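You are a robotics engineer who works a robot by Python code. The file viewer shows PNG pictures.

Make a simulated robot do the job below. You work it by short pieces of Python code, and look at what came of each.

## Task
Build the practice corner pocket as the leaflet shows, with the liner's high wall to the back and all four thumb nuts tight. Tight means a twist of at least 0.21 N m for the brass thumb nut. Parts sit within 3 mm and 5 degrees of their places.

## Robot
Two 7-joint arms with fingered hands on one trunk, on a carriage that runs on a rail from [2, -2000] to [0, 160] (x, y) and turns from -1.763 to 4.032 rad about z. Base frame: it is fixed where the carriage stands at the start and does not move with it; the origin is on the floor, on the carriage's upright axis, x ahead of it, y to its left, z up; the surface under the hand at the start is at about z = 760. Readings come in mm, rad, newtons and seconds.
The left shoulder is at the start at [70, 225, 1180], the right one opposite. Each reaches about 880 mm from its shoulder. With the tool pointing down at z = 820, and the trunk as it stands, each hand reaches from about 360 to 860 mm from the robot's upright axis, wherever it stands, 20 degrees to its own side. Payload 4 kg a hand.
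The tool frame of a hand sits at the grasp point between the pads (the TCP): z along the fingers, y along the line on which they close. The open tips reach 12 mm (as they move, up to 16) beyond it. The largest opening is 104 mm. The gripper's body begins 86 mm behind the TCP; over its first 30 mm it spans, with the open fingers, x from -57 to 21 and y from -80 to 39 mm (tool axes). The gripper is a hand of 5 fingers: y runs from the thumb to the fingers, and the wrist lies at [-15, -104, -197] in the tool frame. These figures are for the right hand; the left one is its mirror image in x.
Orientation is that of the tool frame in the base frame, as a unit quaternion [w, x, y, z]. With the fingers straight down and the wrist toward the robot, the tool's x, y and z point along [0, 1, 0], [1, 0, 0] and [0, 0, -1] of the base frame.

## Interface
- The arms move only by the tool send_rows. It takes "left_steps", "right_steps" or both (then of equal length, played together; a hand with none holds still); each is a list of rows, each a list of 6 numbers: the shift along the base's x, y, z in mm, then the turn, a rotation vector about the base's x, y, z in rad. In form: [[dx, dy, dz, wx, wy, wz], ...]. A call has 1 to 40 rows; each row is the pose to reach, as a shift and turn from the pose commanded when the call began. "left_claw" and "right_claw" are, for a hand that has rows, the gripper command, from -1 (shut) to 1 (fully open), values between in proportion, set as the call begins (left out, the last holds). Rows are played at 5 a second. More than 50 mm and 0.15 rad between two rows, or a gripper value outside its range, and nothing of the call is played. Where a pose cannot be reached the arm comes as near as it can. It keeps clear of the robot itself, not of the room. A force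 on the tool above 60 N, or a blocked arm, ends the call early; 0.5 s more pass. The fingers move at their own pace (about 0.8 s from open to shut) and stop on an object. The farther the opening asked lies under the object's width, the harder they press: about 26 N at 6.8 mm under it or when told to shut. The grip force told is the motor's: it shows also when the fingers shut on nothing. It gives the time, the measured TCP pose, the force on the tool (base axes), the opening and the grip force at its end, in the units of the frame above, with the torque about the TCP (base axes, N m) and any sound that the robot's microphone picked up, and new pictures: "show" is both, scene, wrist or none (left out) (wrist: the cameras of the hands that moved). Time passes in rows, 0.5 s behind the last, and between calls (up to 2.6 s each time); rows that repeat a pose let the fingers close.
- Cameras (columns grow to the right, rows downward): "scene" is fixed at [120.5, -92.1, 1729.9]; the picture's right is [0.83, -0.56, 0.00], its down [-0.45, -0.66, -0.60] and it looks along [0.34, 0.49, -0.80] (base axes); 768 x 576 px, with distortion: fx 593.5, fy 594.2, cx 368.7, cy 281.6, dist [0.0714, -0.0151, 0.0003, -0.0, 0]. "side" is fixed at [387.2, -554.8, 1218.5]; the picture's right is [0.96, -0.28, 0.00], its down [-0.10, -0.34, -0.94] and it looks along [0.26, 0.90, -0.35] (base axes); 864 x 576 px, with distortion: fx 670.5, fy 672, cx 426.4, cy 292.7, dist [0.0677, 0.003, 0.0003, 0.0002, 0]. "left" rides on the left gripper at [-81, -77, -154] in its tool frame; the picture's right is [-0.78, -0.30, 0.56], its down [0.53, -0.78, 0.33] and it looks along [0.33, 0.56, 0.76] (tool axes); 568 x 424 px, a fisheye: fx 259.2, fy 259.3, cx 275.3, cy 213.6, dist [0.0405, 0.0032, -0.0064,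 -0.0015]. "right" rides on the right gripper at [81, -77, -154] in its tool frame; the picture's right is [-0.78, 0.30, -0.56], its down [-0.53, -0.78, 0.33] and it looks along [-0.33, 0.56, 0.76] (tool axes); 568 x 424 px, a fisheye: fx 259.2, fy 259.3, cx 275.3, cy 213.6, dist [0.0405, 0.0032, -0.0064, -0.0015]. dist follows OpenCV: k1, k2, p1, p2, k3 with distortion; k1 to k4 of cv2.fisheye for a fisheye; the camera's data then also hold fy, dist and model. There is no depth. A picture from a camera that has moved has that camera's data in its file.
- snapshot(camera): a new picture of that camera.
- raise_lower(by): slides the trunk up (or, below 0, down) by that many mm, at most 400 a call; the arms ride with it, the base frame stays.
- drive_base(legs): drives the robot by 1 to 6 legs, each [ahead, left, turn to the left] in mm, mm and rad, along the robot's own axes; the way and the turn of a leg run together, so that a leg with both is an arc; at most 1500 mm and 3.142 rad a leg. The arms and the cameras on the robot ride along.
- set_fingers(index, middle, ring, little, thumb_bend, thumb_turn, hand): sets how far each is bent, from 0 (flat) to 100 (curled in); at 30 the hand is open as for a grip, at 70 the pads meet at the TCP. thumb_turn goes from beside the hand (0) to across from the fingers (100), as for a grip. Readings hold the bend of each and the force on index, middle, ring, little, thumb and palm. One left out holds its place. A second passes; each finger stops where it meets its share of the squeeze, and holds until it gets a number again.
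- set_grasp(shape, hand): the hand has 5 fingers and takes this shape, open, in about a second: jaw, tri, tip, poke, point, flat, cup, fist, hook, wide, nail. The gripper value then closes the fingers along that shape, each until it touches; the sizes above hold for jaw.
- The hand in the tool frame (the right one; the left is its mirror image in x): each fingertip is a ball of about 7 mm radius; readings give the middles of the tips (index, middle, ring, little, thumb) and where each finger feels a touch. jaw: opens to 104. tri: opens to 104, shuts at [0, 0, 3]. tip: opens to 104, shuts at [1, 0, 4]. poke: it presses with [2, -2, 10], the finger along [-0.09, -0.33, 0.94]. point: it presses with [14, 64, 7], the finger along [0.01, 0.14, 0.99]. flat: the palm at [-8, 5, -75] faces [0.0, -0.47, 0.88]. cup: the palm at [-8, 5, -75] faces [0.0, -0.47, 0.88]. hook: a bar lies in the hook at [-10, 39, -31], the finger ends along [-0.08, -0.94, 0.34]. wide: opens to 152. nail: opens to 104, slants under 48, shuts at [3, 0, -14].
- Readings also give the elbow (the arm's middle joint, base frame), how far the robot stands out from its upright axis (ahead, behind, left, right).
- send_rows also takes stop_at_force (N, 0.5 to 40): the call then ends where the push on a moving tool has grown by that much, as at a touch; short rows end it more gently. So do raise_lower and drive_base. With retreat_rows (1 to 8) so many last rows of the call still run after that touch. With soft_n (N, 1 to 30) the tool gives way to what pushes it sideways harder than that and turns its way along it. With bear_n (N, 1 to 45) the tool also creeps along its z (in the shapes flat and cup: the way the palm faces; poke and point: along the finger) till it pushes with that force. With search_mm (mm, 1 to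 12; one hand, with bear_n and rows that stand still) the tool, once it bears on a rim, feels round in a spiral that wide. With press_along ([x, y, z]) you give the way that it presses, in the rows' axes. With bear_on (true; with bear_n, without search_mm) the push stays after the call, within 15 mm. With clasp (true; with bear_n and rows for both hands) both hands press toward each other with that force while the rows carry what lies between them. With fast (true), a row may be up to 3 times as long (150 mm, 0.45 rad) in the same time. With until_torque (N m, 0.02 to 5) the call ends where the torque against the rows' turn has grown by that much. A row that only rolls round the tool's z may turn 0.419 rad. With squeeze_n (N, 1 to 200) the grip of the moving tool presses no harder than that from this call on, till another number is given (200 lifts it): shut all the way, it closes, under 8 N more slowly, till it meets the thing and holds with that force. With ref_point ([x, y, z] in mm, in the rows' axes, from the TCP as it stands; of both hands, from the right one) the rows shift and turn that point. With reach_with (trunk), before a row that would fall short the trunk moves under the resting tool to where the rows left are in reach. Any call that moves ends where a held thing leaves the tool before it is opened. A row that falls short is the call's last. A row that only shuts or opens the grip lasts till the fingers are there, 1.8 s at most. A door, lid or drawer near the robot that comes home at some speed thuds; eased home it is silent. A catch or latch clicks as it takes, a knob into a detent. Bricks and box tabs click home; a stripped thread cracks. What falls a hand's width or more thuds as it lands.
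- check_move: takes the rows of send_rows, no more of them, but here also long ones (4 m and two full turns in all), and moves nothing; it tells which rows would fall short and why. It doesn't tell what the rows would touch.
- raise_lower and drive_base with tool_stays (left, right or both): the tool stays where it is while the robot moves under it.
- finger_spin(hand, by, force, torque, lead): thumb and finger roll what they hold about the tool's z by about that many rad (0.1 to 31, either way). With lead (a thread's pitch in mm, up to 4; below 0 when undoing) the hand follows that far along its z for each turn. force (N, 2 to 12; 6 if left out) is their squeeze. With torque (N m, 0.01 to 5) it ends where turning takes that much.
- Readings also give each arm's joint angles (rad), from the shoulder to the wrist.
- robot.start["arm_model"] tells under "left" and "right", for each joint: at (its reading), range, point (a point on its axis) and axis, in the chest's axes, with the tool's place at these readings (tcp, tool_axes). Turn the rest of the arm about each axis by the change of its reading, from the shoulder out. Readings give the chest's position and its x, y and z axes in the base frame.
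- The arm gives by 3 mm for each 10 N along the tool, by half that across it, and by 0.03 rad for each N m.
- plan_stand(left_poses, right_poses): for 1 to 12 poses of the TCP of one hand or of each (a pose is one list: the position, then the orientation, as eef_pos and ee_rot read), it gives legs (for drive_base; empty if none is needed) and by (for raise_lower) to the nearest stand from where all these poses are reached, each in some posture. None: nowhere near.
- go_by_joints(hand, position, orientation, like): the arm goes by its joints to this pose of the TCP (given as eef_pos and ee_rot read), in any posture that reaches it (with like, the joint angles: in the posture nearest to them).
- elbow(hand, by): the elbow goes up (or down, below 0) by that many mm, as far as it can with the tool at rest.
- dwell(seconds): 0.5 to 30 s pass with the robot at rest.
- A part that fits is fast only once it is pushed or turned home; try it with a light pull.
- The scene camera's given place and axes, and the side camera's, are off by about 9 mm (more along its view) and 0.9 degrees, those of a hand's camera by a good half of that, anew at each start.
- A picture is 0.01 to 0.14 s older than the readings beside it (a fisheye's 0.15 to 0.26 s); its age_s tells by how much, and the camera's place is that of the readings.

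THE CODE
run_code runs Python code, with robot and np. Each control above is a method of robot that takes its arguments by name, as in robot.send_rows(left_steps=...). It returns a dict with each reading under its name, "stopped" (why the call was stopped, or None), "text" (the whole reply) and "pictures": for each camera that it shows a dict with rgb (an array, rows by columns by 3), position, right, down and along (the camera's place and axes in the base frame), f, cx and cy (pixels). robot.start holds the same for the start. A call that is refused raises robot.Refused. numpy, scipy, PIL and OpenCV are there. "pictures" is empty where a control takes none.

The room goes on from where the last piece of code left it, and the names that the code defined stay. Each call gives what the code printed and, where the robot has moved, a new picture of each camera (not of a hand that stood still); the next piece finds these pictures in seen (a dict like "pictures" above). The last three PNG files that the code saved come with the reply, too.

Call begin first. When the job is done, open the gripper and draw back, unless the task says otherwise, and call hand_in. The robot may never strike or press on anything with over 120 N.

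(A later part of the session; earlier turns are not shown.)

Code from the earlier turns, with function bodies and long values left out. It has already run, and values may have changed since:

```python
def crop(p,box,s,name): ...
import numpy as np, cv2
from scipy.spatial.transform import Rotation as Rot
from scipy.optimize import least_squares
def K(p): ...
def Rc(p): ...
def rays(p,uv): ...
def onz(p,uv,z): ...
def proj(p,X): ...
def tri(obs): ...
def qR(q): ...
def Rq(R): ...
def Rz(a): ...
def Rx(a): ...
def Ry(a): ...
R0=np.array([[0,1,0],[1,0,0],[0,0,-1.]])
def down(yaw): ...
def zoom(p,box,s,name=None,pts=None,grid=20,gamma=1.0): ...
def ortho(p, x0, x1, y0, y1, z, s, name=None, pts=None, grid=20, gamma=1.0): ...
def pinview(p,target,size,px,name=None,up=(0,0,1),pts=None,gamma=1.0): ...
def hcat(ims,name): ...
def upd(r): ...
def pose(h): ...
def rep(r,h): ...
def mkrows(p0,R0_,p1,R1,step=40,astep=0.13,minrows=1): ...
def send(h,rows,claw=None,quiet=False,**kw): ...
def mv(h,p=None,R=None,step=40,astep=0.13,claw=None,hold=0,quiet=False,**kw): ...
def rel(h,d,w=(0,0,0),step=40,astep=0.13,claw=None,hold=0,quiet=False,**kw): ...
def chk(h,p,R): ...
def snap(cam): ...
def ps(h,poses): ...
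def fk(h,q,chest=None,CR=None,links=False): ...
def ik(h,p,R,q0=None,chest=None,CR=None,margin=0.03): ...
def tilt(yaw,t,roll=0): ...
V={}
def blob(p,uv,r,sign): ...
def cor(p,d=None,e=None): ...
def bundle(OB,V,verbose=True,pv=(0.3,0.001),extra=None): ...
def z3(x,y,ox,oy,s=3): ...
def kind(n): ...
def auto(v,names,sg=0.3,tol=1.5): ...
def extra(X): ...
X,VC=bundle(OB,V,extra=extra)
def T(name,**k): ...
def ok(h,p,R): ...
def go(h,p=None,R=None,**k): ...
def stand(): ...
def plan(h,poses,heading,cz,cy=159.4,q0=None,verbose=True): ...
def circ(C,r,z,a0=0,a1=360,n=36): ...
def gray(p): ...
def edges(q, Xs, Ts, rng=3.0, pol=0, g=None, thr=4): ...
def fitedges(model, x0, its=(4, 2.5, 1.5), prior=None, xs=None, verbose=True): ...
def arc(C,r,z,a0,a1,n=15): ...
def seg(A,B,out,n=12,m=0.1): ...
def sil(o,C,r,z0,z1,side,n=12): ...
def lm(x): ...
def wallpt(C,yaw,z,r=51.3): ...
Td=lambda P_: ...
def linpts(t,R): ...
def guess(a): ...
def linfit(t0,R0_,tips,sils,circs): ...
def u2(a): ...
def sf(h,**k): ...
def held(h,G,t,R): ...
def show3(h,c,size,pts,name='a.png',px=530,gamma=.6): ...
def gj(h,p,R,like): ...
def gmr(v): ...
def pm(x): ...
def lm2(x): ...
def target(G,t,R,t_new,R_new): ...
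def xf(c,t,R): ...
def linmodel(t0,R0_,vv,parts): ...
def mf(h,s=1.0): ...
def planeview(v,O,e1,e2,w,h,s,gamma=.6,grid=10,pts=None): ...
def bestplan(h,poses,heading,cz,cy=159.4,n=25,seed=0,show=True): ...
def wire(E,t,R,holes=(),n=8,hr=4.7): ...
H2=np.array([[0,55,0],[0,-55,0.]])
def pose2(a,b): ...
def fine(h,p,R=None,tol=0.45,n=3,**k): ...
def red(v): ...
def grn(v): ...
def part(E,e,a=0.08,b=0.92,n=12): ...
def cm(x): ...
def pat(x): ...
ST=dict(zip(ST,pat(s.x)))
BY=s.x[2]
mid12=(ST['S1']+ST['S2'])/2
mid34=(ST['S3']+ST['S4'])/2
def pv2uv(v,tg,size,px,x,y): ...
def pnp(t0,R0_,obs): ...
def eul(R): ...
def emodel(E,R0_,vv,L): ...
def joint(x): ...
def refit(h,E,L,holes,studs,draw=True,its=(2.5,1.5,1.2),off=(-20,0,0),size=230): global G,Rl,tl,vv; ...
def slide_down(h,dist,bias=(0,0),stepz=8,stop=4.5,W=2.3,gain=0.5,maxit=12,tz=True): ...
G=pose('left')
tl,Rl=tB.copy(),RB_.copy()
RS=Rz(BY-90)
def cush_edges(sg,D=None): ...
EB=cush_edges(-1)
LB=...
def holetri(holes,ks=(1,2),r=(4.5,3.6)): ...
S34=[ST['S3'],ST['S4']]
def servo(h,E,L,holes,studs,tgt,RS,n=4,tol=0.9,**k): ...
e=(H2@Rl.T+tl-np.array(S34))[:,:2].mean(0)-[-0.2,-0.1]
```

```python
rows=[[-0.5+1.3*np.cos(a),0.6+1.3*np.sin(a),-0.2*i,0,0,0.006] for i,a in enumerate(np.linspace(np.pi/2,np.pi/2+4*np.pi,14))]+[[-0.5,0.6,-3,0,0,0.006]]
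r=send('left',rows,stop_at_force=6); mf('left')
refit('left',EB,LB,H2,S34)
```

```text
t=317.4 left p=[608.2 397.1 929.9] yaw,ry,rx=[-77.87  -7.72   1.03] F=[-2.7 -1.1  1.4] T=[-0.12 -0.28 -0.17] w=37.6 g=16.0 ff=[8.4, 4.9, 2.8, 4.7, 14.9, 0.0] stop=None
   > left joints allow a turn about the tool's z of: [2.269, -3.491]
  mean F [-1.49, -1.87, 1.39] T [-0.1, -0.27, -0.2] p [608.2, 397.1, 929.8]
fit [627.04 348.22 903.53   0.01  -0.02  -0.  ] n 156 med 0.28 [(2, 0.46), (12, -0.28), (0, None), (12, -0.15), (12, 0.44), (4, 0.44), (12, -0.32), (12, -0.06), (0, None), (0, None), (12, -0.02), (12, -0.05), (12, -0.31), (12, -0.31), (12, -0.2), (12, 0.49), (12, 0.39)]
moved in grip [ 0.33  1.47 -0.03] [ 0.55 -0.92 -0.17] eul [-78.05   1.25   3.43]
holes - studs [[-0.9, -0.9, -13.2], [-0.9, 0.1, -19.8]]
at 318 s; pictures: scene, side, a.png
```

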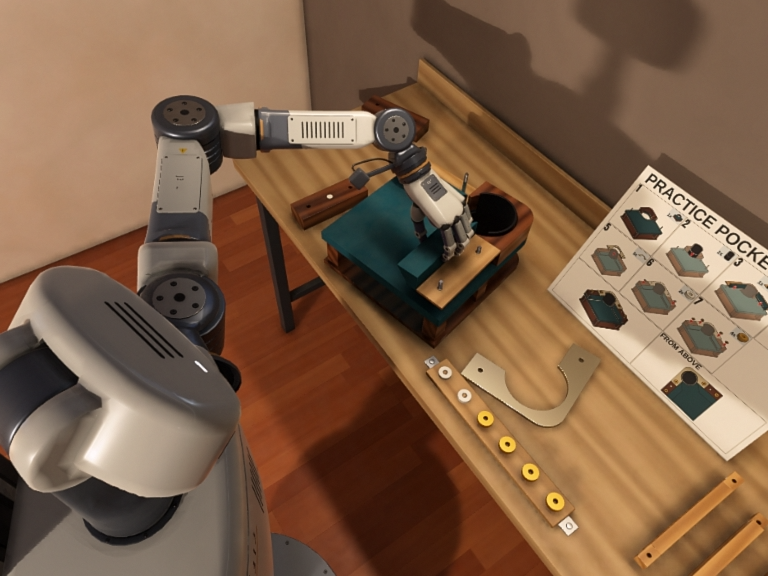

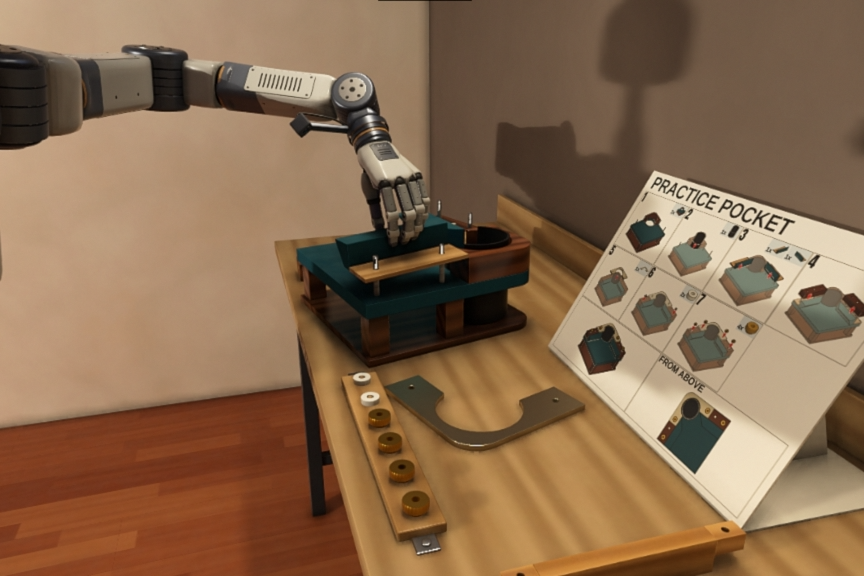

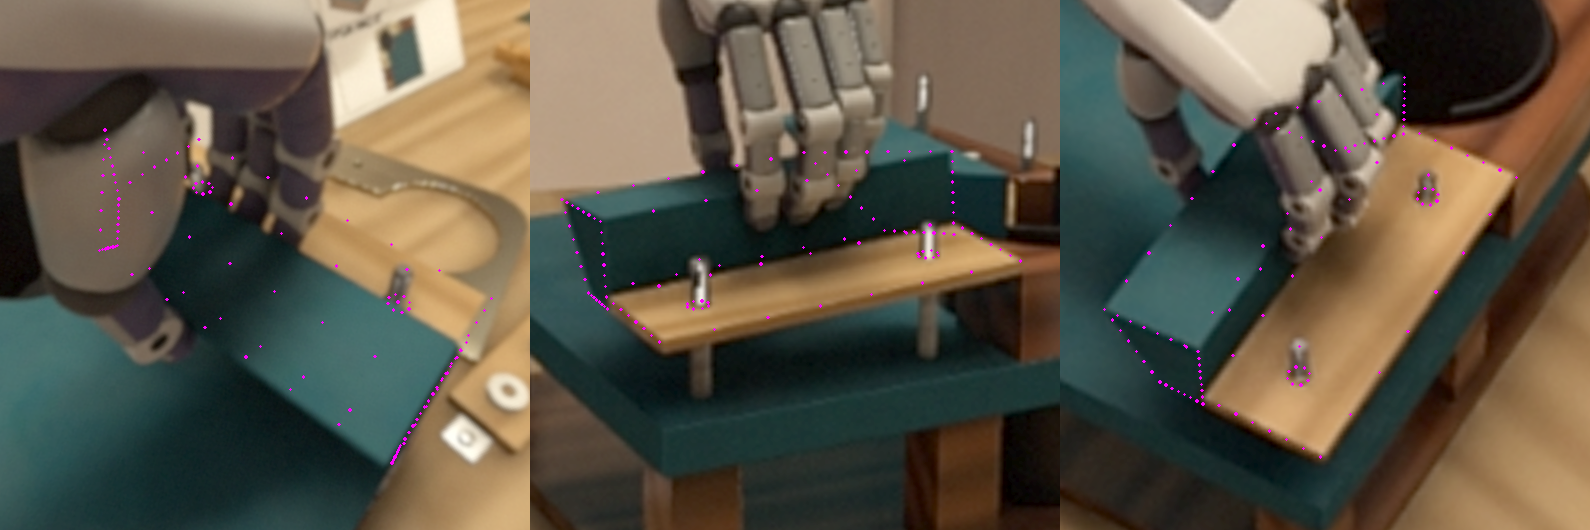

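```python
pt,Rt=target(G,tl,Rl,np.r_[tl[:2]+[0.2,0],tl[2]+3.2],RS@Rx(1.0)); p0,Rr=pose('left')
rows=mkrows(p0,Rr,pt,Rt,1,0.012); r=send('left',rows+[rows[-1]],stop_at_force=7); F=mf('left')
refit('left',EB,LB,H2,S34,draw=False)
for i in range(2):
    if np.linalg.norm(F[:2])<0.6: break
    send('left',[[0.7*F[0],0.7*F[1],0,0,0,0]]*2,quiet=True); F=mf('left')
def star(amp=2.0,dz=3.0,n=6,a0=0):
    rows=[]
    for k in range(n):
        a=np.radians(a0+k*67); d=np.array([np.cos(a),np.sin(a)])*amp
        for j,s in enumerate((1,0,-1,0)): rows.append([s*d[0],s*d[1],-dz*(4*k+j+1)/(4*n),0,0,0])
    return rows
r=send('left',star(2.0,4.0),stop_at_force=7); mf('left')
refit('left',EB,LB,H2,S34)
```

```text
t=320.0 left p=[608.4 398.1 932.1] yaw,ry,rx=[-76.92  -9.01  -0.92] F=[-2.  -2.8  1.1] T=[-0.05 -0.32 -0.18] w=37.6 g=15.5 ff=[9.0, 5.5, 2.5, 4.8, 13.9, 0.0] stop=None
   > left joints allow a turn about the tool's z of: [2.269, -3.491]
  mean F [-1.74, -2.47, 1.32] T [-0.06, -0.32, -0.25] p [608.5, 398.0, 932.2]
fit [627.57 348.59 905.05   0.02  -0.01  -0.02] n 155 med 0.17 [(3, 0.3), (10, -0.16), (0, None), (12, -0.12), (12, 0.23), (4, 0.77), (12, -0.2), (12, -0.02), (0, None), (0, None), (12, 0.0), (12, -0.11), (12, -0.35), (12, -0.2), (12, -0.35), (12, 0.35), (12, 0.24)]
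moved in grip [ 0.44 -0.03 -1.67] [ 1.12 -0.67 -0.93] eul [-78.33   1.02   2.3 ]
holes - studs [[-0.2, -0.7, -12.7], [-0.4, 0.7, -17.2]]
  mean F [-0.2, -1.33, 0.79] T [-0.04, -0.28, -0.08] p [607.7, 397.6, 932.7]
  mean F [0.19, -0.7, 0.68] T [0.0, -0.32, -0.19] p [609.4, 396.6, 932.7]
t=329.5 left p=[608.1 396.3 927.6] yaw,ry,rx=[-76.87  -8.82  -1.6 ] F=[ 0.3 -0.7 -2.5] T=[-0.03  0.   -0.13] w=38.4 g=16.1 ff=[8.7, 5.1, 2.3, 0.6, 14.0, 0.0] stop=None
   > left joints allow a turn about the tool's z of: [2.269, -3.491]
  mean F [0.6, -0.64, -2.08] T [-0.01, -0.01, -0.18] p [608.2, 396.2, 927.7]
fit [626.82 347.94 899.57  -0.01   0.03   0.01] n 165 med 0.18 [(11, -0.29), (10, 0.23), (11, -0.39), (10, -0.71), (12, -0.02), (0, None), (12, 0.1), (12, -0.07), (0, None), (0, None), (12, 0.01), (12, -0.32), (11, -0.39), (12, 0.04), (10, -0.4), (12, -0.01), (12, -0.02)]
moved in grip [-0.08  1.2  -0.82] [-0.65  1.94  0.62] eul [-77.81   0.85  -0.41]
holes - studs [[-1.0, -0.9, -20.8], [-1.1, -0.5, -20.0]]
at 331 s; pictures: scene, left, side, a.png
```

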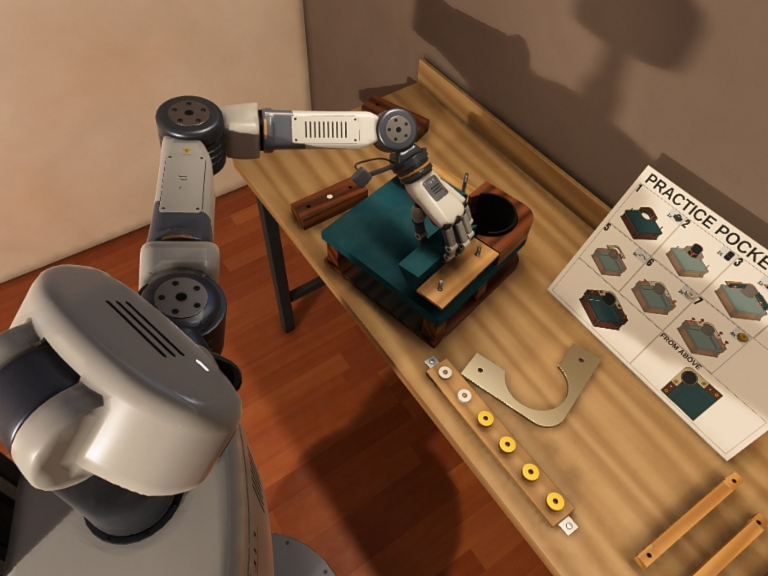

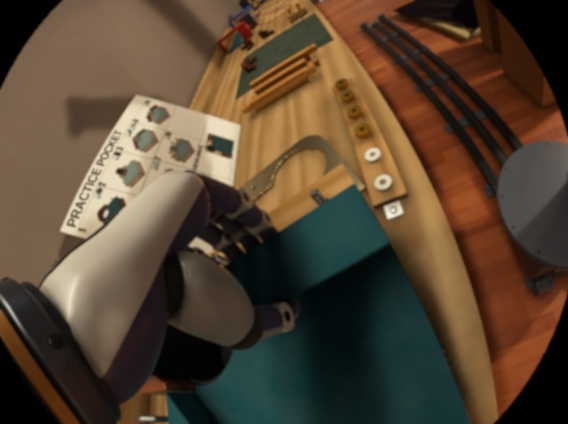

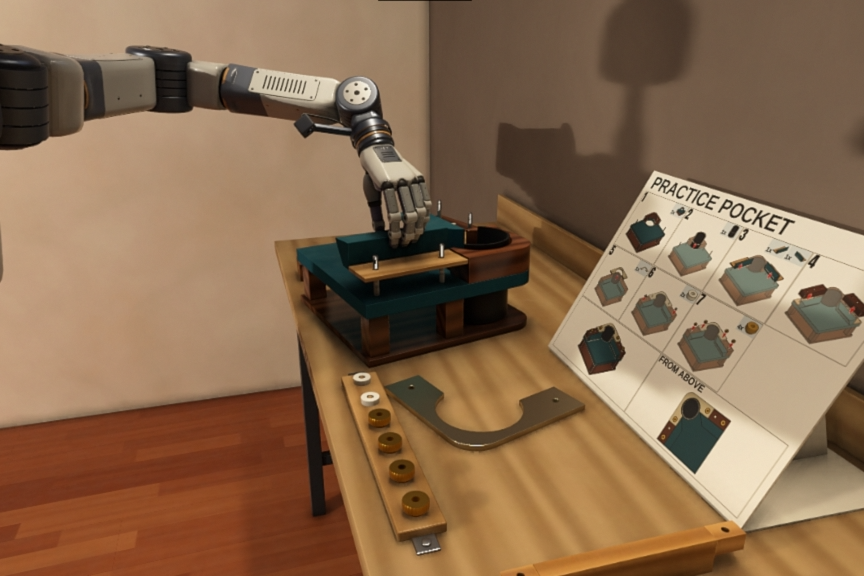

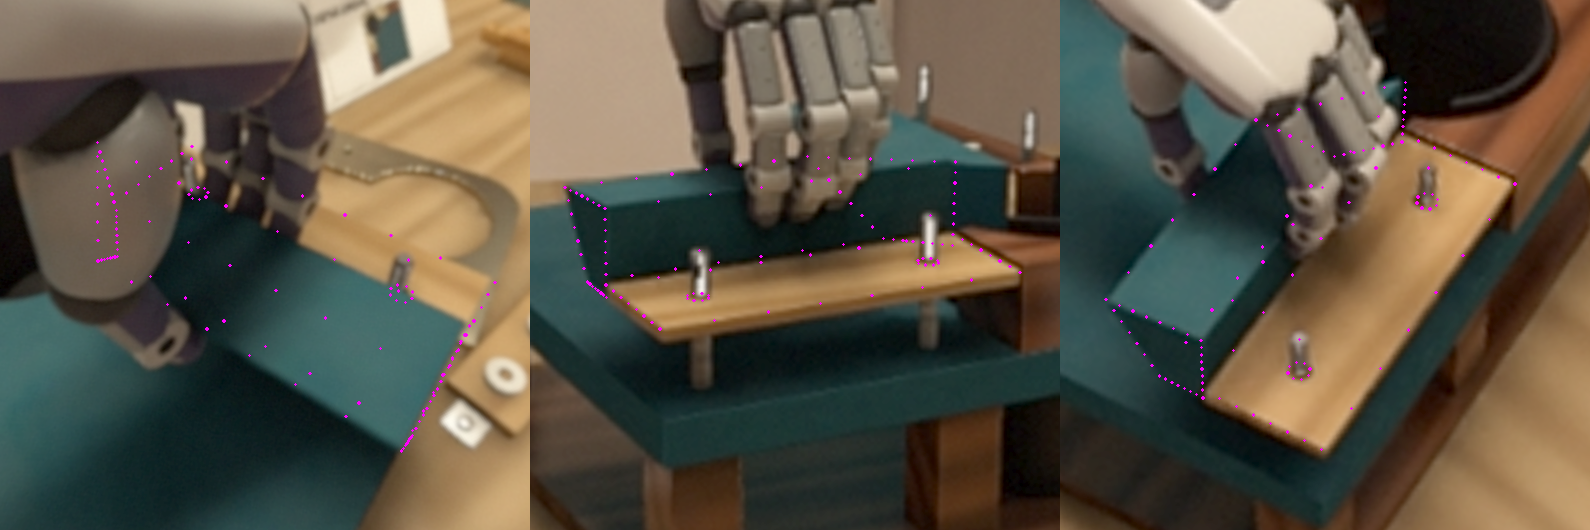

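```python
print(slide_down('left',37,stepz=9))
print(held('left',G,tl,Rl)[0])
refit('left',EB,LB,H2,S34,draw=False)
if tl[2]<870:
    r=send('left',[[0]*6]*4,claw=0.25)
    r=rel('left',[0,0,30],step=6,stop_at_force=4)
    r=rel('left',[0,60,70],hold=2)
t=np.r_[mid34[:2],866.5]; vv=show3('left',t+RS@[-20,0,0],230,np.r_[wire(EB,t,RS,H2),S34],gamma=.7)
```

```text
mean F [0.42, -0.66, -2.15] T [0.05, -0.05, -0.11] p [608.2, 396.2, 927.7]
  mean F [0.37, -0.73, -2.38] T [0.02, 0.0, -0.03] p [608.6, 396.9, 917.5]
  mean F [0.5, -0.74, -2.26] T [0.02, -0.03, -0.03] p [608.5, 396.4, 907.3]
  mean F [0.4, -1.0, -1.93] T [-0.04, -0.03, -0.03] p [609.0, 395.3, 899.6]
  mean F [-0.2, 1.16, 1.78] T [-0.19, -0.19, -0.03] p [608.0, 396.3, 892.8]
   stop None
34.90000000000009
[626.77 347.95 864.93]
fit [626.83 347.71 866.47   0.01  -0.01   0.  ] n 166 med 0.20 [(10, -0.37), (11, -0.02), (12, -0.27), (1, 0.83), (12, 0.28), (8, 0.62), (12, 0.09), (12, -0.29), (1, 0.03), (0, None), (12, -0.04), (11, -0.04), (12, -0.4), (11, -0.08), (11, -0.47), (12, 0.14), (12, 0.25)]
moved in grip [ 0.06 -0.24  1.54] [ 0.49 -0.34  0.24] eul [-77.53   1.     0.22]
holes - studs [[-1.1, -0.8, -53.3], [-1.0, -1.0, -53.7]]
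t=341.9 left p=[608.  394.6 891.1] yaw,ry,rx=[-76.87  -8.71  -1.58] F=[ 0.2  0.9 -0.2] T=[ 0.05 -0.01  0.01] w=64.1 g=0.1 ff=[0.0, 0.0, 0.0, 0.1, 0.0, 0.0] stop=None
   > left joints allow a turn about the tool's z of: [2.269, -3.491]
t=343.6 left p=[607.5 395.  921.3] yaw,ry,rx=[-76.87  -8.71  -1.58] F=[ 0.2  0.7 -0.2] T=[ 0.01  0.01 -0.02] w=64.1 g=0.1 ff=[0.0, 0.0, 0.0, 0.0, 0.0, 0.1] stop=None
   > left joints allow a turn about the tool's z of: [2.269, -3.491]
t=344.8 left p=[608.8 453.7 991.2] yaw,ry,rx=[-76.87  -8.71  -1.58] F=[-0.1  0.3  0.6] T=[0.01 0.02 0.02] w=64.1 g=0.1 ff=[0.0, 0.0, 0.0, 0.0, 0.1, 0.0] stop=None
   > left joints allow a turn about the tool's z of: [1.92, -3.84]
at 345 s; pictures: scene, left, side, a.png
```

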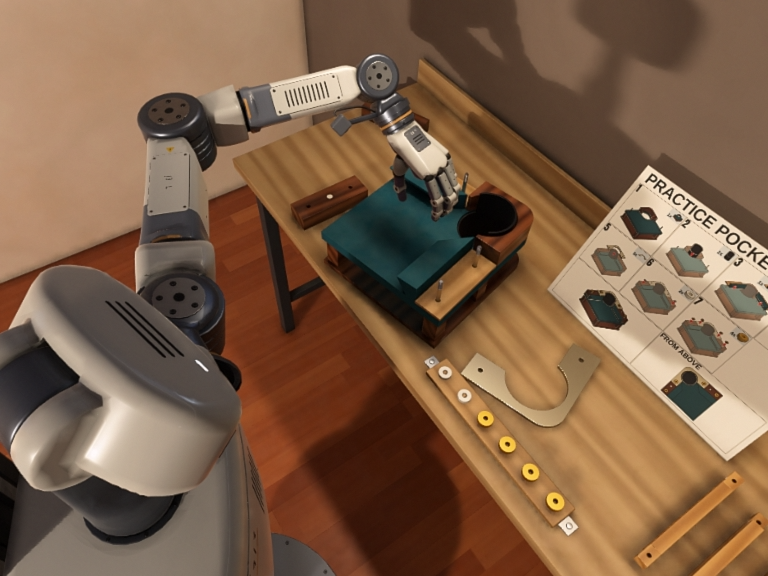

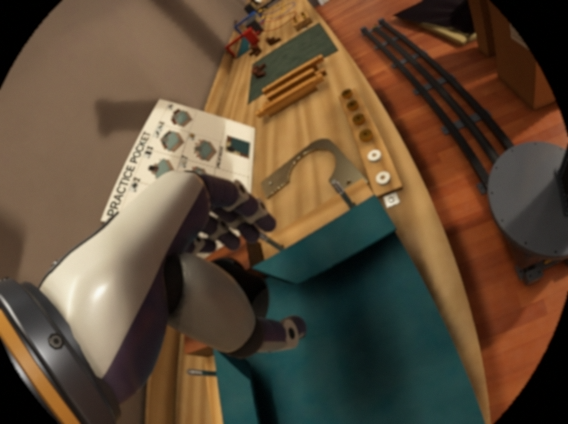

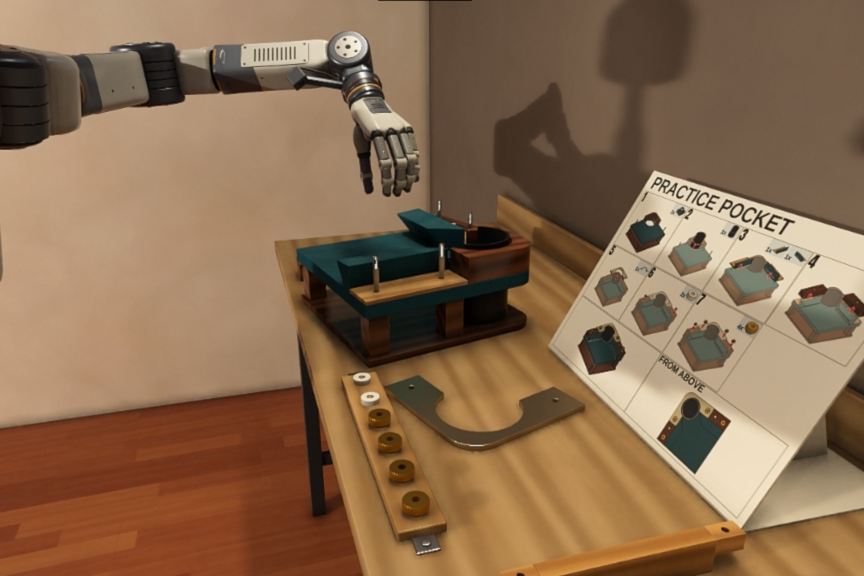

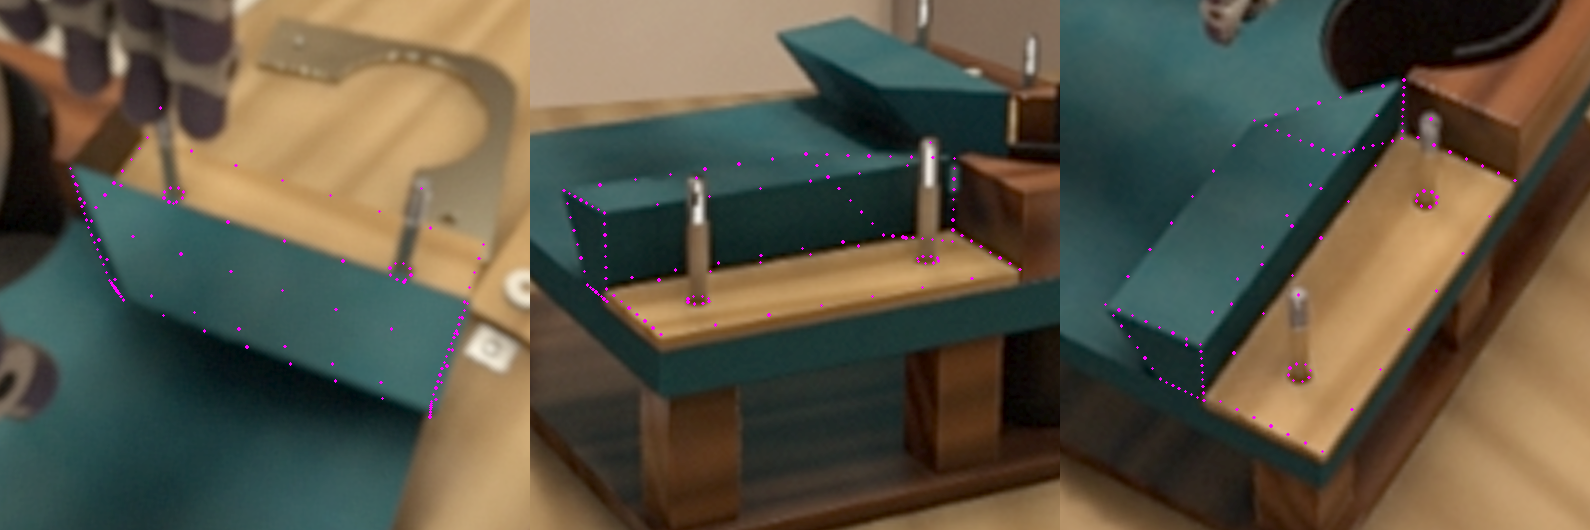

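```python
RD=dict(w=27.8,l=84.5,h=34.)
def rail_edges(D=None):
    D=D or RD; w,l,h=D['w'],D['l'],D['h']; E={}
    for sx,nx in((1,'B'),(-1,'F')):
        E['t'+nx]=([sx*w,-l,0],[sx*w,l,0],[sx,0,1]); E['b'+nx]=([sx*w,-l,-h],[sx*w,l,-h],[sx,0,-1])
        for sy,ny in((1,'L'),(-1,'R')): E['v'+nx+ny]=([sx*w,sy*l,0],[sx*w,sy*l,-h],[sx,sy,0])
    for sy,ny in((1,'L'),(-1,'R')):
        E['t'+ny]=([-w,sy*l,0],[w,sy*l,0],[0,sy,1]); E['b'+ny]=([-w,sy*l,-h],[w,sy*l,-h],[0,sy,-1])
    return E
tRA,RRA=pose2('RAn','RAf'); tRB,RRB=pose2('RBl','RBr'); print(tRA,eul(RRA),tRB,eul(RRB))
def rsil(E,v,t,R,D=None):
    # silhouette edges of the box as seen from v, with outward directions
    D=D or RD; o=(v['position']-t)@R; c=np.array([0,0,-D['h']/2]); hs=np.array([D['w'],D['l'],D['h']/2]); out=[]
    for k,(a,b,n) in E.items():
        n=np.array(n,float); ax=np.nonzero(n)[0]; vis=[(o[i]-c[i])*n[i]>hs[i] for i in ax]
        if vis[0]!=vis[1]: out.append(k)
    return out
def rm(x):
    D=dict(zip('wlh',x)); E=rail_edges(D); o=[]
    for k,t,R in [('L3',tRA,RRA),('L4',tRA,RRA),('L13',tRA,RRA),('L16',tRA,RRA),('L5',tRB,RRB),('L3',tRB,RRB),('R9',tRB,RRB),('L6',tRB,RRB)]:
        for e in rsil(E,VC[k],t,R):
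            if k=='L6' and e[-1]!='R': continue
            o.append((VC[k],*xf(part(E,e,n=8),t,R),1,grn(VC[k])))
    return o
x=fitedges(rm,[27.8,84.5,34],its=(2,1.5)); RD=dict(zip('wlh',map(float,x))); ER=rail_edges()
gp=tRA+[0,0,-6.5]; Rg=RRA@R0
pR=[(gp+[0,0,80],Rg),(gp,Rg),(gp+[0,0,190],Rg),([700,640,990],down(50)),(mid12+[0,0,50],down(BY)),(mid12+[0,0,-10],down(BY))]
out=plan('left',pR,-0.39,1150)
```

```text
[581.96 728.31 795.56] [89.74  0.    0.  ] [876.95 889.33 795.47] [20.23  0.    0.  ]
fit [28.   84.68 35.46] n 281 med 0.20 [(0, None), (4, -0.62), (8, 0.01), (8, -0.76), (4, -0.76), (8, 0.0), (7, 0.05), (8, -0.51), (0, None), (8, -0.06), (8, -0.08), (6, -0.63), (8, 0.4), (8, 0.38), (8, 0.21), (8, -0.28), (0, None), (8, -0.68), (4, 1.06), (5, 0.79), (1, -0.42), (8, 0.03), (7, 0.28), (8, 0.03), (8, -0.04), (8, 0.13), (4, 0.44), (8, 0.23), (8, 0.4), (8, 0.02), (8, 0.09), (8, 0.09), (7, 0.33), (8, 0.2), (8, 0.01), (8, 0.09), (8, -0.09), (8, -0.06), (8, 0.08), (8, 0.08), (8, -0.12), (8, -0.17)]
[581.96 728.31 869.06] err 0.0 0.000 q [ 1.25  1.69 -1.55  1.5   0.99 -1.45  1.89] elbow [ 261.  663. 1157.] wrist [ 566.  624. 1066.]
[581.96 728.31 789.06] err 0.0 0.000 q [ 1.14  1.6  -1.67  1.41  1.   -1.26  2.02] elbow [ 289.  652. 1143.] wrist [566. 624. 986.]
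[581.96 728.31 979.06] err 0.0 0.000 q [ 1.34  1.73 -1.31  1.53  0.97 -1.72  1.7 ] elbow [ 249.  667. 1163.] wrist [ 566.  624. 1176.]
[700 640 990] err 0.0 0.000 q [ 1.39  1.53 -1.27  1.43  0.95 -1.43  1.17] elbow [ 311.  641. 1150.] wrist [ 621.  570. 1187.]
[773.21 575.6  970.  ] err 0.0 0.000 q [ 1.36  1.38 -1.24  1.21  1.21 -1.08  0.49] elbow [ 352.  615. 1139.] wrist [ 668.  568. 1167.]
[773.21 575.6  910.  ] err 0.0 0.000 q [ 1.25  1.38 -1.3   1.2   1.21 -0.93  0.54] elbow [ 351.  615. 1128.] wrist [ 668.  568. 1107.]
at 345 s; pictures: none, as the robot has not moved
```

```python
go('left',[620,600,1000],down(5),claw=0.65)
go('left',gp+[0,0,170],Rg)
r=go('left',gp+[0,0,70],Rg,hold=2); V['L19']=snap('left'); print(r['left_elbow'],r['left_joint angles'])
go('left',gp+[0,0,28],Rg)
r=go('left',gp,Rg,step=7,stop_at_force=4,hold=1)
r=send('left',[[0]*6]*3,claw=0.2,squeeze_n=16)
r=send('left',[[0]*6]*7,claw=-0.6); print(r['left_fingertips'])
G=pose('left'); tl,Rl=tRA.copy(),RRA.copy()
r=rel('left',[0,0,20],step=5,hold=2); print(r['left_fingertips']); F=mf('left',1)
t,R=held('left',G,tl,Rl); vv=show3('left',t,230,wire(ER,t,R,H2),gamma=.7)
```

```text
t=347.6 left p=[ 618.1  600.8 1000.9] yaw,ry,rx=[ 4.94 -0.32 -0.01] F=[0.3 0.4 0.7] T=[-0.02  0.    0.03] w=84.4 g=0.2 ff=[0.0, 0.1, 0.0, 0.1, 0.0, 0.0] stop=None
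   > left joints allow a turn about the tool's z of: [1.92, -1.396]
t=350.5 left p=[582.1 729.9 958.7] yaw,ry,rx=[89.54  0.23 -0.23] F=[-0.3  0.3 -0.3] T=[ 0.01 -0.04  0.01] w=84.4 g=0.0 ff=[0.1, 0.0, 0.0, 0.0, 0.0, 0.0] stop=None
   > left joints allow a turn about the tool's z of: [2.967, -0.524]
t=351.7 left p=[581.8 726.9 858.7] yaw,ry,rx=[89.54  0.    0.34] F=[-0.3 -0.2  0.5] T=[0.03 0.   0.  ] w=84.4 g=0.0 ff=[0.0, 0.0, 0.1, 0.0, 0.0, 0.0] stop=None
   > left joints allow a turn about the tool's z of: [1.222, -1.571]
[267.8, 660.2, 1160.0] [0.995, 1.689, -1.346, 1.492, 1.025, -1.408, 1.913]
t=352.6 left p=[582.1 729.8 816.9] yaw,ry,rx=[90.    0.   -0.11] F=[ 0.3 -0.7  0.1] T=[0.01 0.   0.02] w=84.4 g=0.1 ff=[0.0, 0.0, 0.0, 0.0, 0.0, 0.0] stop=None
   > left joints allow a turn about the tool's z of: [1.222, -1.396]
t=354.2 left p=[583.2 727.  787.8] yaw,ry,rx=[89.54 -0.   -0.11] F=[ 1.   0.5 -0.1] T=[0.01 0.01 0.02] w=84.4 g=0.0 ff=[0.0, 0.0, 0.1, 0.1, 0.0, 0.1] stop=None
   > left joints allow a turn about the tool's z of: [1.222, -1.396]
t=355.7 left p=[583.2 726.9 788. ] yaw,ry,rx=[89.54 -0.   -0.11] F=[ 0.  -0.4 -0.1] T=[0.01 0.01 0.  ] w=61.5 g=0.0 ff=[0.0, 0.0, 0.0, 0.1, 0.0, 0.1] stop=None
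   > left joints allow a turn about the tool's z of: [1.222, -1.396]
t=357.7 left p=[583.3 726.9 788. ] yaw,ry,rx=[89.54 -0.12 -0.23] F=[ 0.8 -0.4 -0.2] T=[ 0.07 -0.03  0.03] w=48.9 g=15.7 ff=[8.6, 4.5, 2.1, 0.1, 15.8, 0.1] stop=None
   > left joints allow a turn about the tool's z of: [1.222, -1.396]
[[-6.4, 32.1, 3.6], [10.9, 32.7, 4.1], [28.1, 31.5, -0.2], [43.2, 29.7, -12.7], [-1.9, -33.2, 3.4]]
t=359.1 left p=[582.7 726.5 808.4] yaw,ry,rx=[89.54 -0.   -0.11] F=[-1.  -0.5 -2.6] T=[-0.02  0.   -0.03] w=49.0 g=15.5 ff=[8.4, 4.7, 2.3, 0.4, 15.8, 0.0] stop=None
   > left joints allow a turn about the tool's z of: [1.222, -1.396]
[[-6.4, 32.1, 3.6], [10.9, 32.7, 4.1], [28.2, 32.6, 0.8], [43.2, 29.7, -12.7], [-0.2, -33.2, 3.0]]
  mean F [-0.26, -0.13, -2.42] T [-0.01, 0.02, -0.03] p [582.5, 726.8, 808.7]
at 360 s; pictures: scene, left, side, a.png
```

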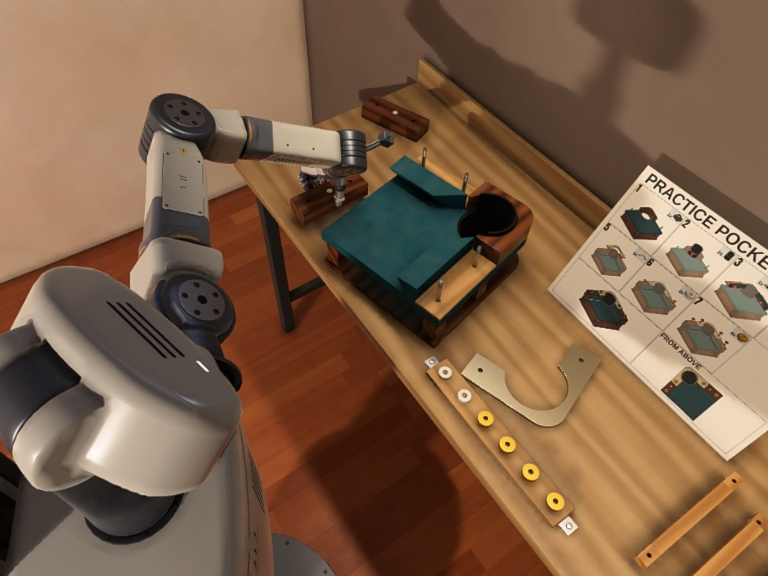

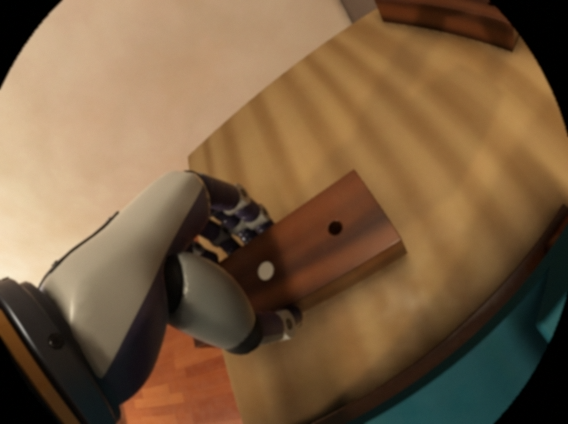

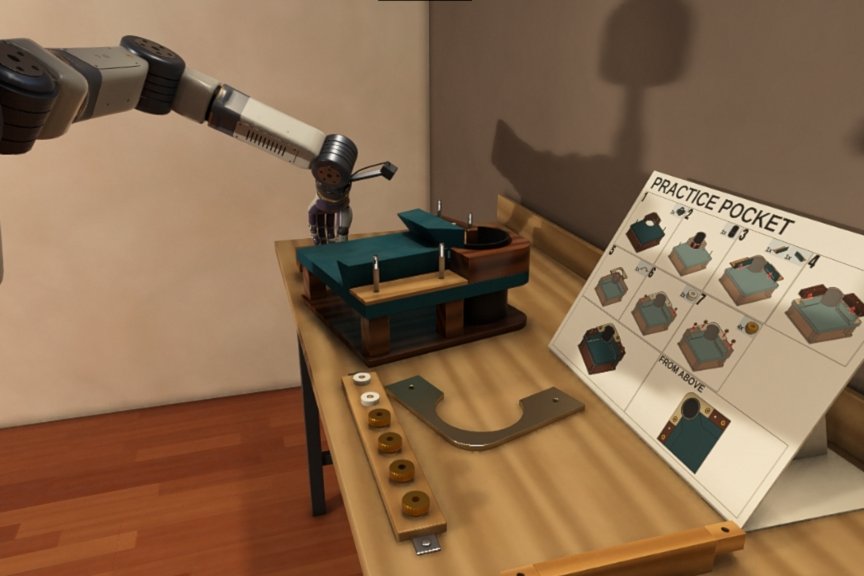

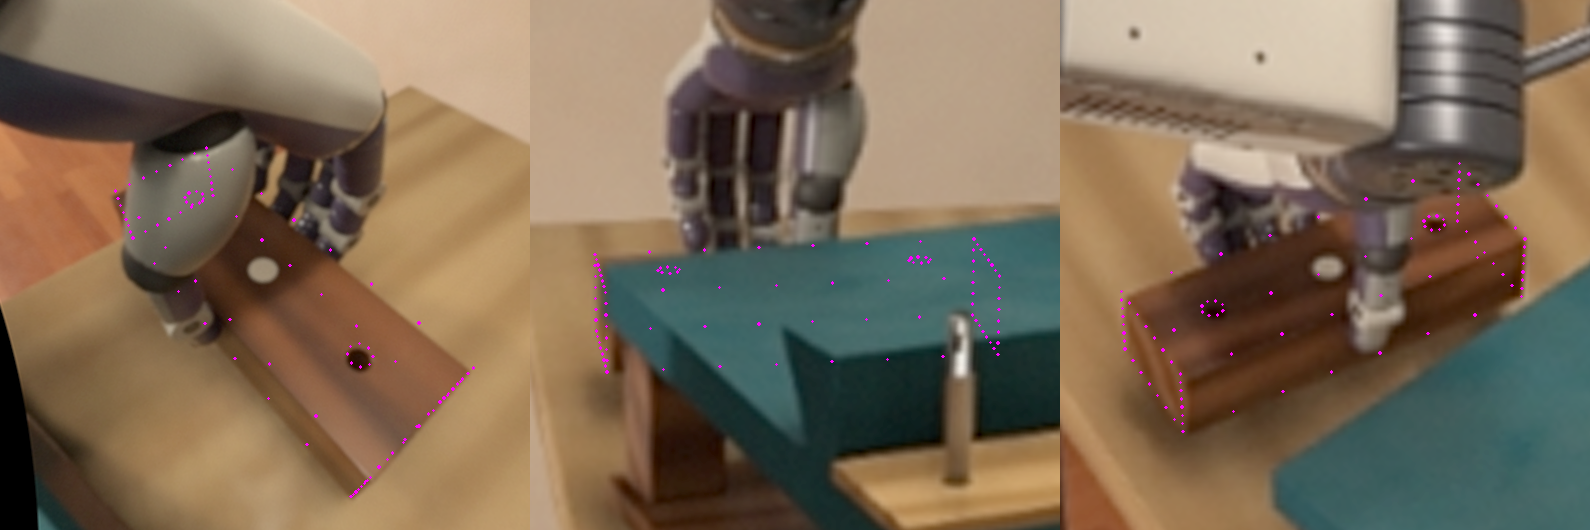

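```python
p1,R1=pose('left')
go('left',[p1[0],p1[1],990],R1,step=20)
go('left',[700,640,995],down(50),step=25,astep=.08)
RS=Rz(BY); pt,Rt=target(G,tl,Rl,mid12+[0,0,60],RS); r=go('left',pt,Rt,step=25,astep=.08,hold=2); print(r['left_fingertips'])
S12=[ST['S1'],ST['S2']]
t,R=held('left',G,tl,Rl); vv=show3('left',t+[0,0,-20],230,np.r_[wire(ER,t,R,H2),S12],gamma=.7)
```

```text
t=362.6 left p=[582.4 727.1 990.3] yaw,ry,rx=[89.54 -0.   -0.11] F=[ 0.7 -0.2 -1.7] T=[0.02 0.   0.03] w=49.0 g=16.4 ff=[8.5, 4.7, 2.3, 0.4, 15.7, 0.0] stop=None
   > left joints allow a turn about the tool's z of: [2.967, -0.349]
t=365.0 left p=[701.8 640.5 995.3] yaw,ry,rx=[50.38 -0.25 -0.03] F=[ 0.1  0.  -2. ] T=[ 0.01  0.01 -0.02] w=48.7 g=16.0 ff=[8.6, 5.0, 2.0, 0.4, 15.9, 0.0] stop=None
   > left joints allow a turn about the tool's z of: [1.92, -1.571]
t=367.7 left p=[770.4 573.1 970.8] yaw,ry,rx=[12.18  0.12 -0.39] F=[-0.3 -0.5 -1. ] T=[ 0.01 -0.04  0.01] w=48.7 g=16.1 ff=[8.9, 5.2, 1.9, 0.2, 16.1, 0.1] stop=None
   > left joints allow a turn about the tool's z of: [1.047, -1.745]
[[-6.7, 32.2, 4.2], [9.9, 32.8, 4.3], [28.2, 32.6, 0.8], [43.1, 28.8, -12.1], [0.4, -33.2, 3.2]]
at 368 s; pictures: scene, left, side, a.png
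```

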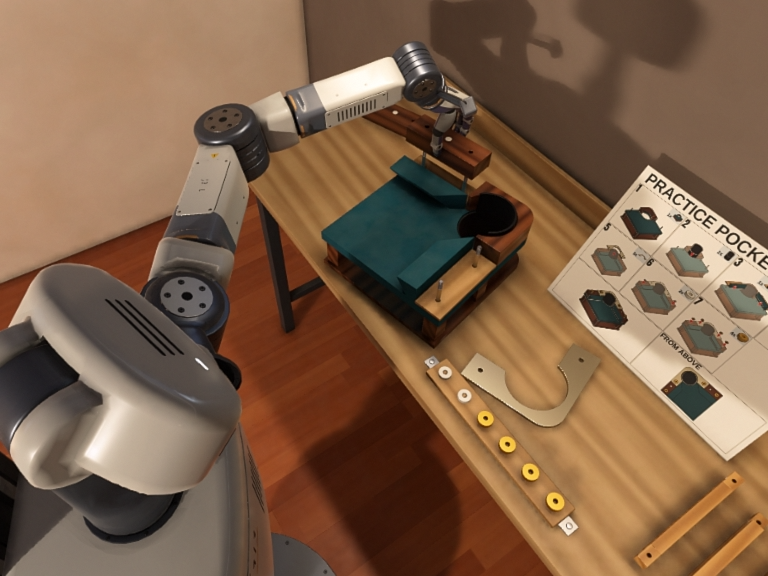

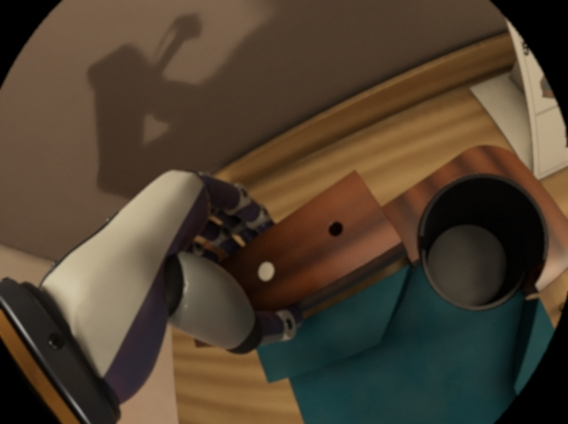

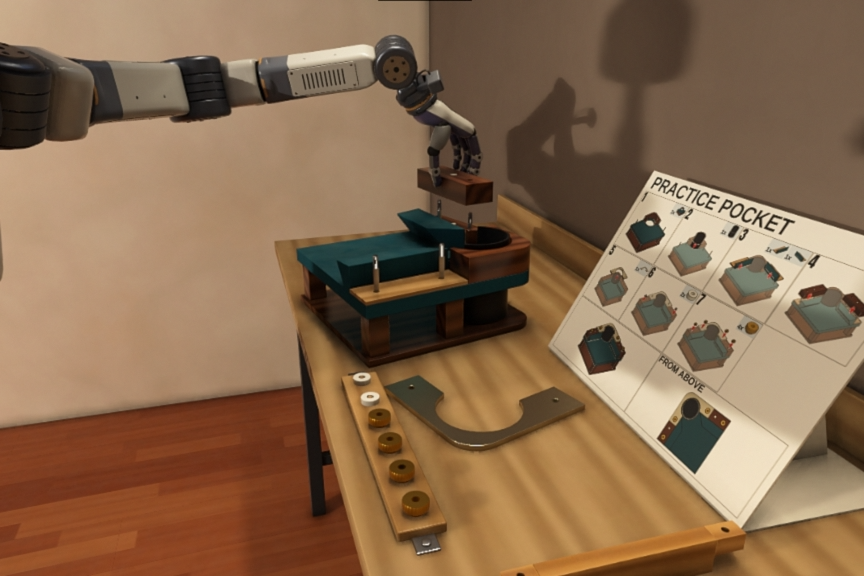

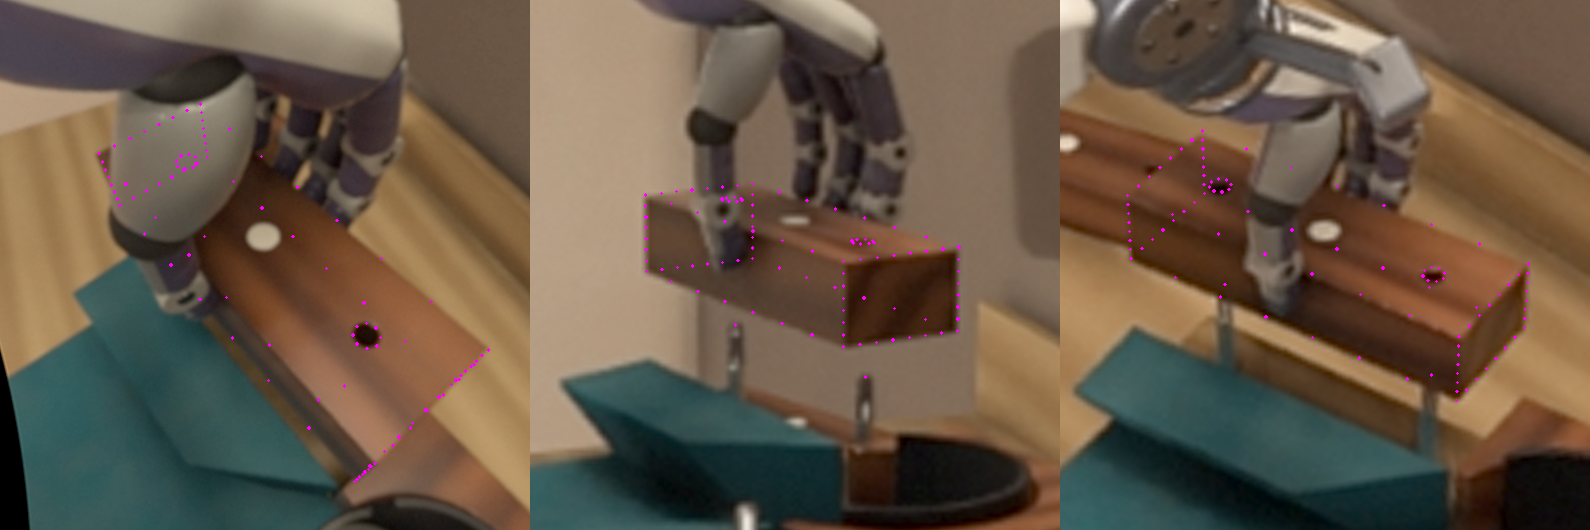

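```python
def refit2(h,E,L,B,holes,studs,draw=True,its=(2.5,1.5,1.2),off=(0,0,-20),size=230,cams=None):
    # B: (view index, local point, radius mm, sign)
    global G,tl,Rl,vv
    t,R=held(h,G,tl,Rl); vv=[cor(snap(k)) for k in (cams or (h,'side','scene'))]; model=emodel(E,R,vv,L); x=np.r_[t,0,0,0]; x0=x.copy()
    for rng in its:
        M=[edges(c[0],(c[1],c[2]),c[3],rng,c[4],c[5]) for c in model(x)]
        Rr=Rot.from_rotvec(x[3:]).as_matrix()@R; Bm=[]
        for k,P_,rad,sg in B:
            w=Rr@np.array(P_,float)+x[:3]; uv=proj(vv[k],w)[0]; b=blob(vv[k],uv,rad*vv[k]['f']/np.linalg.norm(w-vv[k]['position'])+1.3,sg)
            if np.linalg.norm(b-uv)<rng*1.5: Bm.append((k,np.array(P_,float),b))
        def f(x):
            o=[((proj(c[0],c[1])-m[0])*m[1]).sum(1)[m[2]]*.6 for c,m in zip(model(x),M)]
            Rr=Rot.from_rotvec(x[3:]).as_matrix()@R
            o+=[(proj(vv[k],Rr@P_+x[:3])[0]-b)*2 for k,P_,b in Bm]; o.append((x-x0)/np.array([3,3,3,.05,.05,.05])*.3)
            return np.concatenate(o)
        s=least_squares(f,x,loss='soft_l1',f_scale=.6,x_scale='jac'); x=s.x
    tl=x[:3]; Rl=Rot.from_rotvec(x[3:6]).as_matrix()@R; G=pose(h)
    print('blobs',[(k,(proj(vv[k],Rl@P_+tl)[0]-b).round(1).tolist()) for k,P_,b in Bm],'med %.2f'%np.median(np.abs(s.fun)))
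    print('moved in grip',tl-t,np.degrees(x[3:6]),'eul',eul(Rl),'holes - studs',(holes@Rl.T+tl-np.array(studs)).round(1).tolist())
    if draw: hcat([pinview(v,tl+Rl@np.array(off),size,530,pts=np.r_[wire(E,tl,Rl,holes),studs],gamma=.7) for v in vv],'a.png')
def servo2(h,fit,holes,studs,tgt,RS,n=4,tol=1.3):
    for i in range(n):
        pt,Rt=target(G,tl,Rl,tgt,RS); p0,Rr=pose(h)
        rows=mkrows(p0,Rr,pt,Rt,8,0.03); send(h,rows+[rows[-1]]*2,quiet=True)
        fit()
        e=(holes@Rl.T+tl-np.array(studs))[:,:2]
        if np.linalg.norm(e-e.mean(0),axis=1).max()<0.4 and np.linalg.norm(e.mean(0))<tol and Rl[2,2]>np.cos(np.radians(0.7)): return e.mean(0)
    return None
HB=H2+[0,0,-RD['h']+0.5]
LR1=[(1,'vFL',.1,.9,1,grn),(1,'vBR',.1,.9,1,grn),(1,'bR',.1,.9,1,grn),(1,'tR',.1,.9,1,red),(1,'bF',.05,.7,1,grn),(1,'tL',.05,.4,1,grn),
(0,'tB',.03,.35,1,grn),(0,'tR',.55,.95,1,grn),(2,'bF',.05,.4,1,grn),(2,'bR',.1,.9,1,grn),(2,'vBR',.1,.9,1,grn),(2,'tB',.03,.3,1,grn)]
BR1=[(0,[0,-55,0],4.7,-1),(0,[0,0,.5],7,1),(2,[0,-55,0],4.7,-1),(2,[0,55,0],4.7,-1),(2,[0,0,.5],7,1),(1,[0,0,.5],7,1)]
fitR=lambda **k:refit2('left',ER,LR1,BR1,HB,S12,**k)
fitR(draw=False)
e=servo2('left',fitR,HB,S12,mid12+[0,0,39],RS); print(e)
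```

```text
blobs [(0, [0.3, -0.0]), (0, [0.6, -0.4]), (2, [0.1, -0.4]), (2, [0.2, -0.3]), (2, [0.0, -0.3]), (1, [-0.3, -0.1])] med 0.10
moved in grip [-0.24  0.07 -0.66] [-0.05 -0.31  0.44] eul [12.83 -0.05 -0.28] holes - studs [[-2.3, -1.0, 22.5], [-1.4, -0.9, 23.0]]
blobs [(0, [0.2, -0.1]), (0, [-0.0, -0.2]), (2, [0.0, -0.1]), (2, [0.2, -0.1]), (2, [-0.1, -0.1]), (1, [-0.2, 0.1])] med 0.11
moved in grip [-1.3  -2.61 -0.52] [-0.09  0.03  0.7 ] eul [12.96  0.28 -0.01] holes - studs [[-1.5, -0.5, 4.2], [-0.4, -0.3, 4.2]]
blobs [(0, [0.3, -0.3]), (0, [0.3, -0.5]), (2, [-0.3, -0.3]), (2, [-0.1, -0.3]), (2, [-0.3, -0.3]), (1, [-0.2, 0.1])] med 0.10
moved in grip [-0.07  1.3  -0.84] [ 0.04 -0.3   0.03] eul [12.5  -0.15  0.36] holes - studs [[0.7, 0.5, 4.1], [0.9, 0.6, 3.4]]
[0.78 0.55]
at 369 s; pictures: scene, left, side, a.png
```

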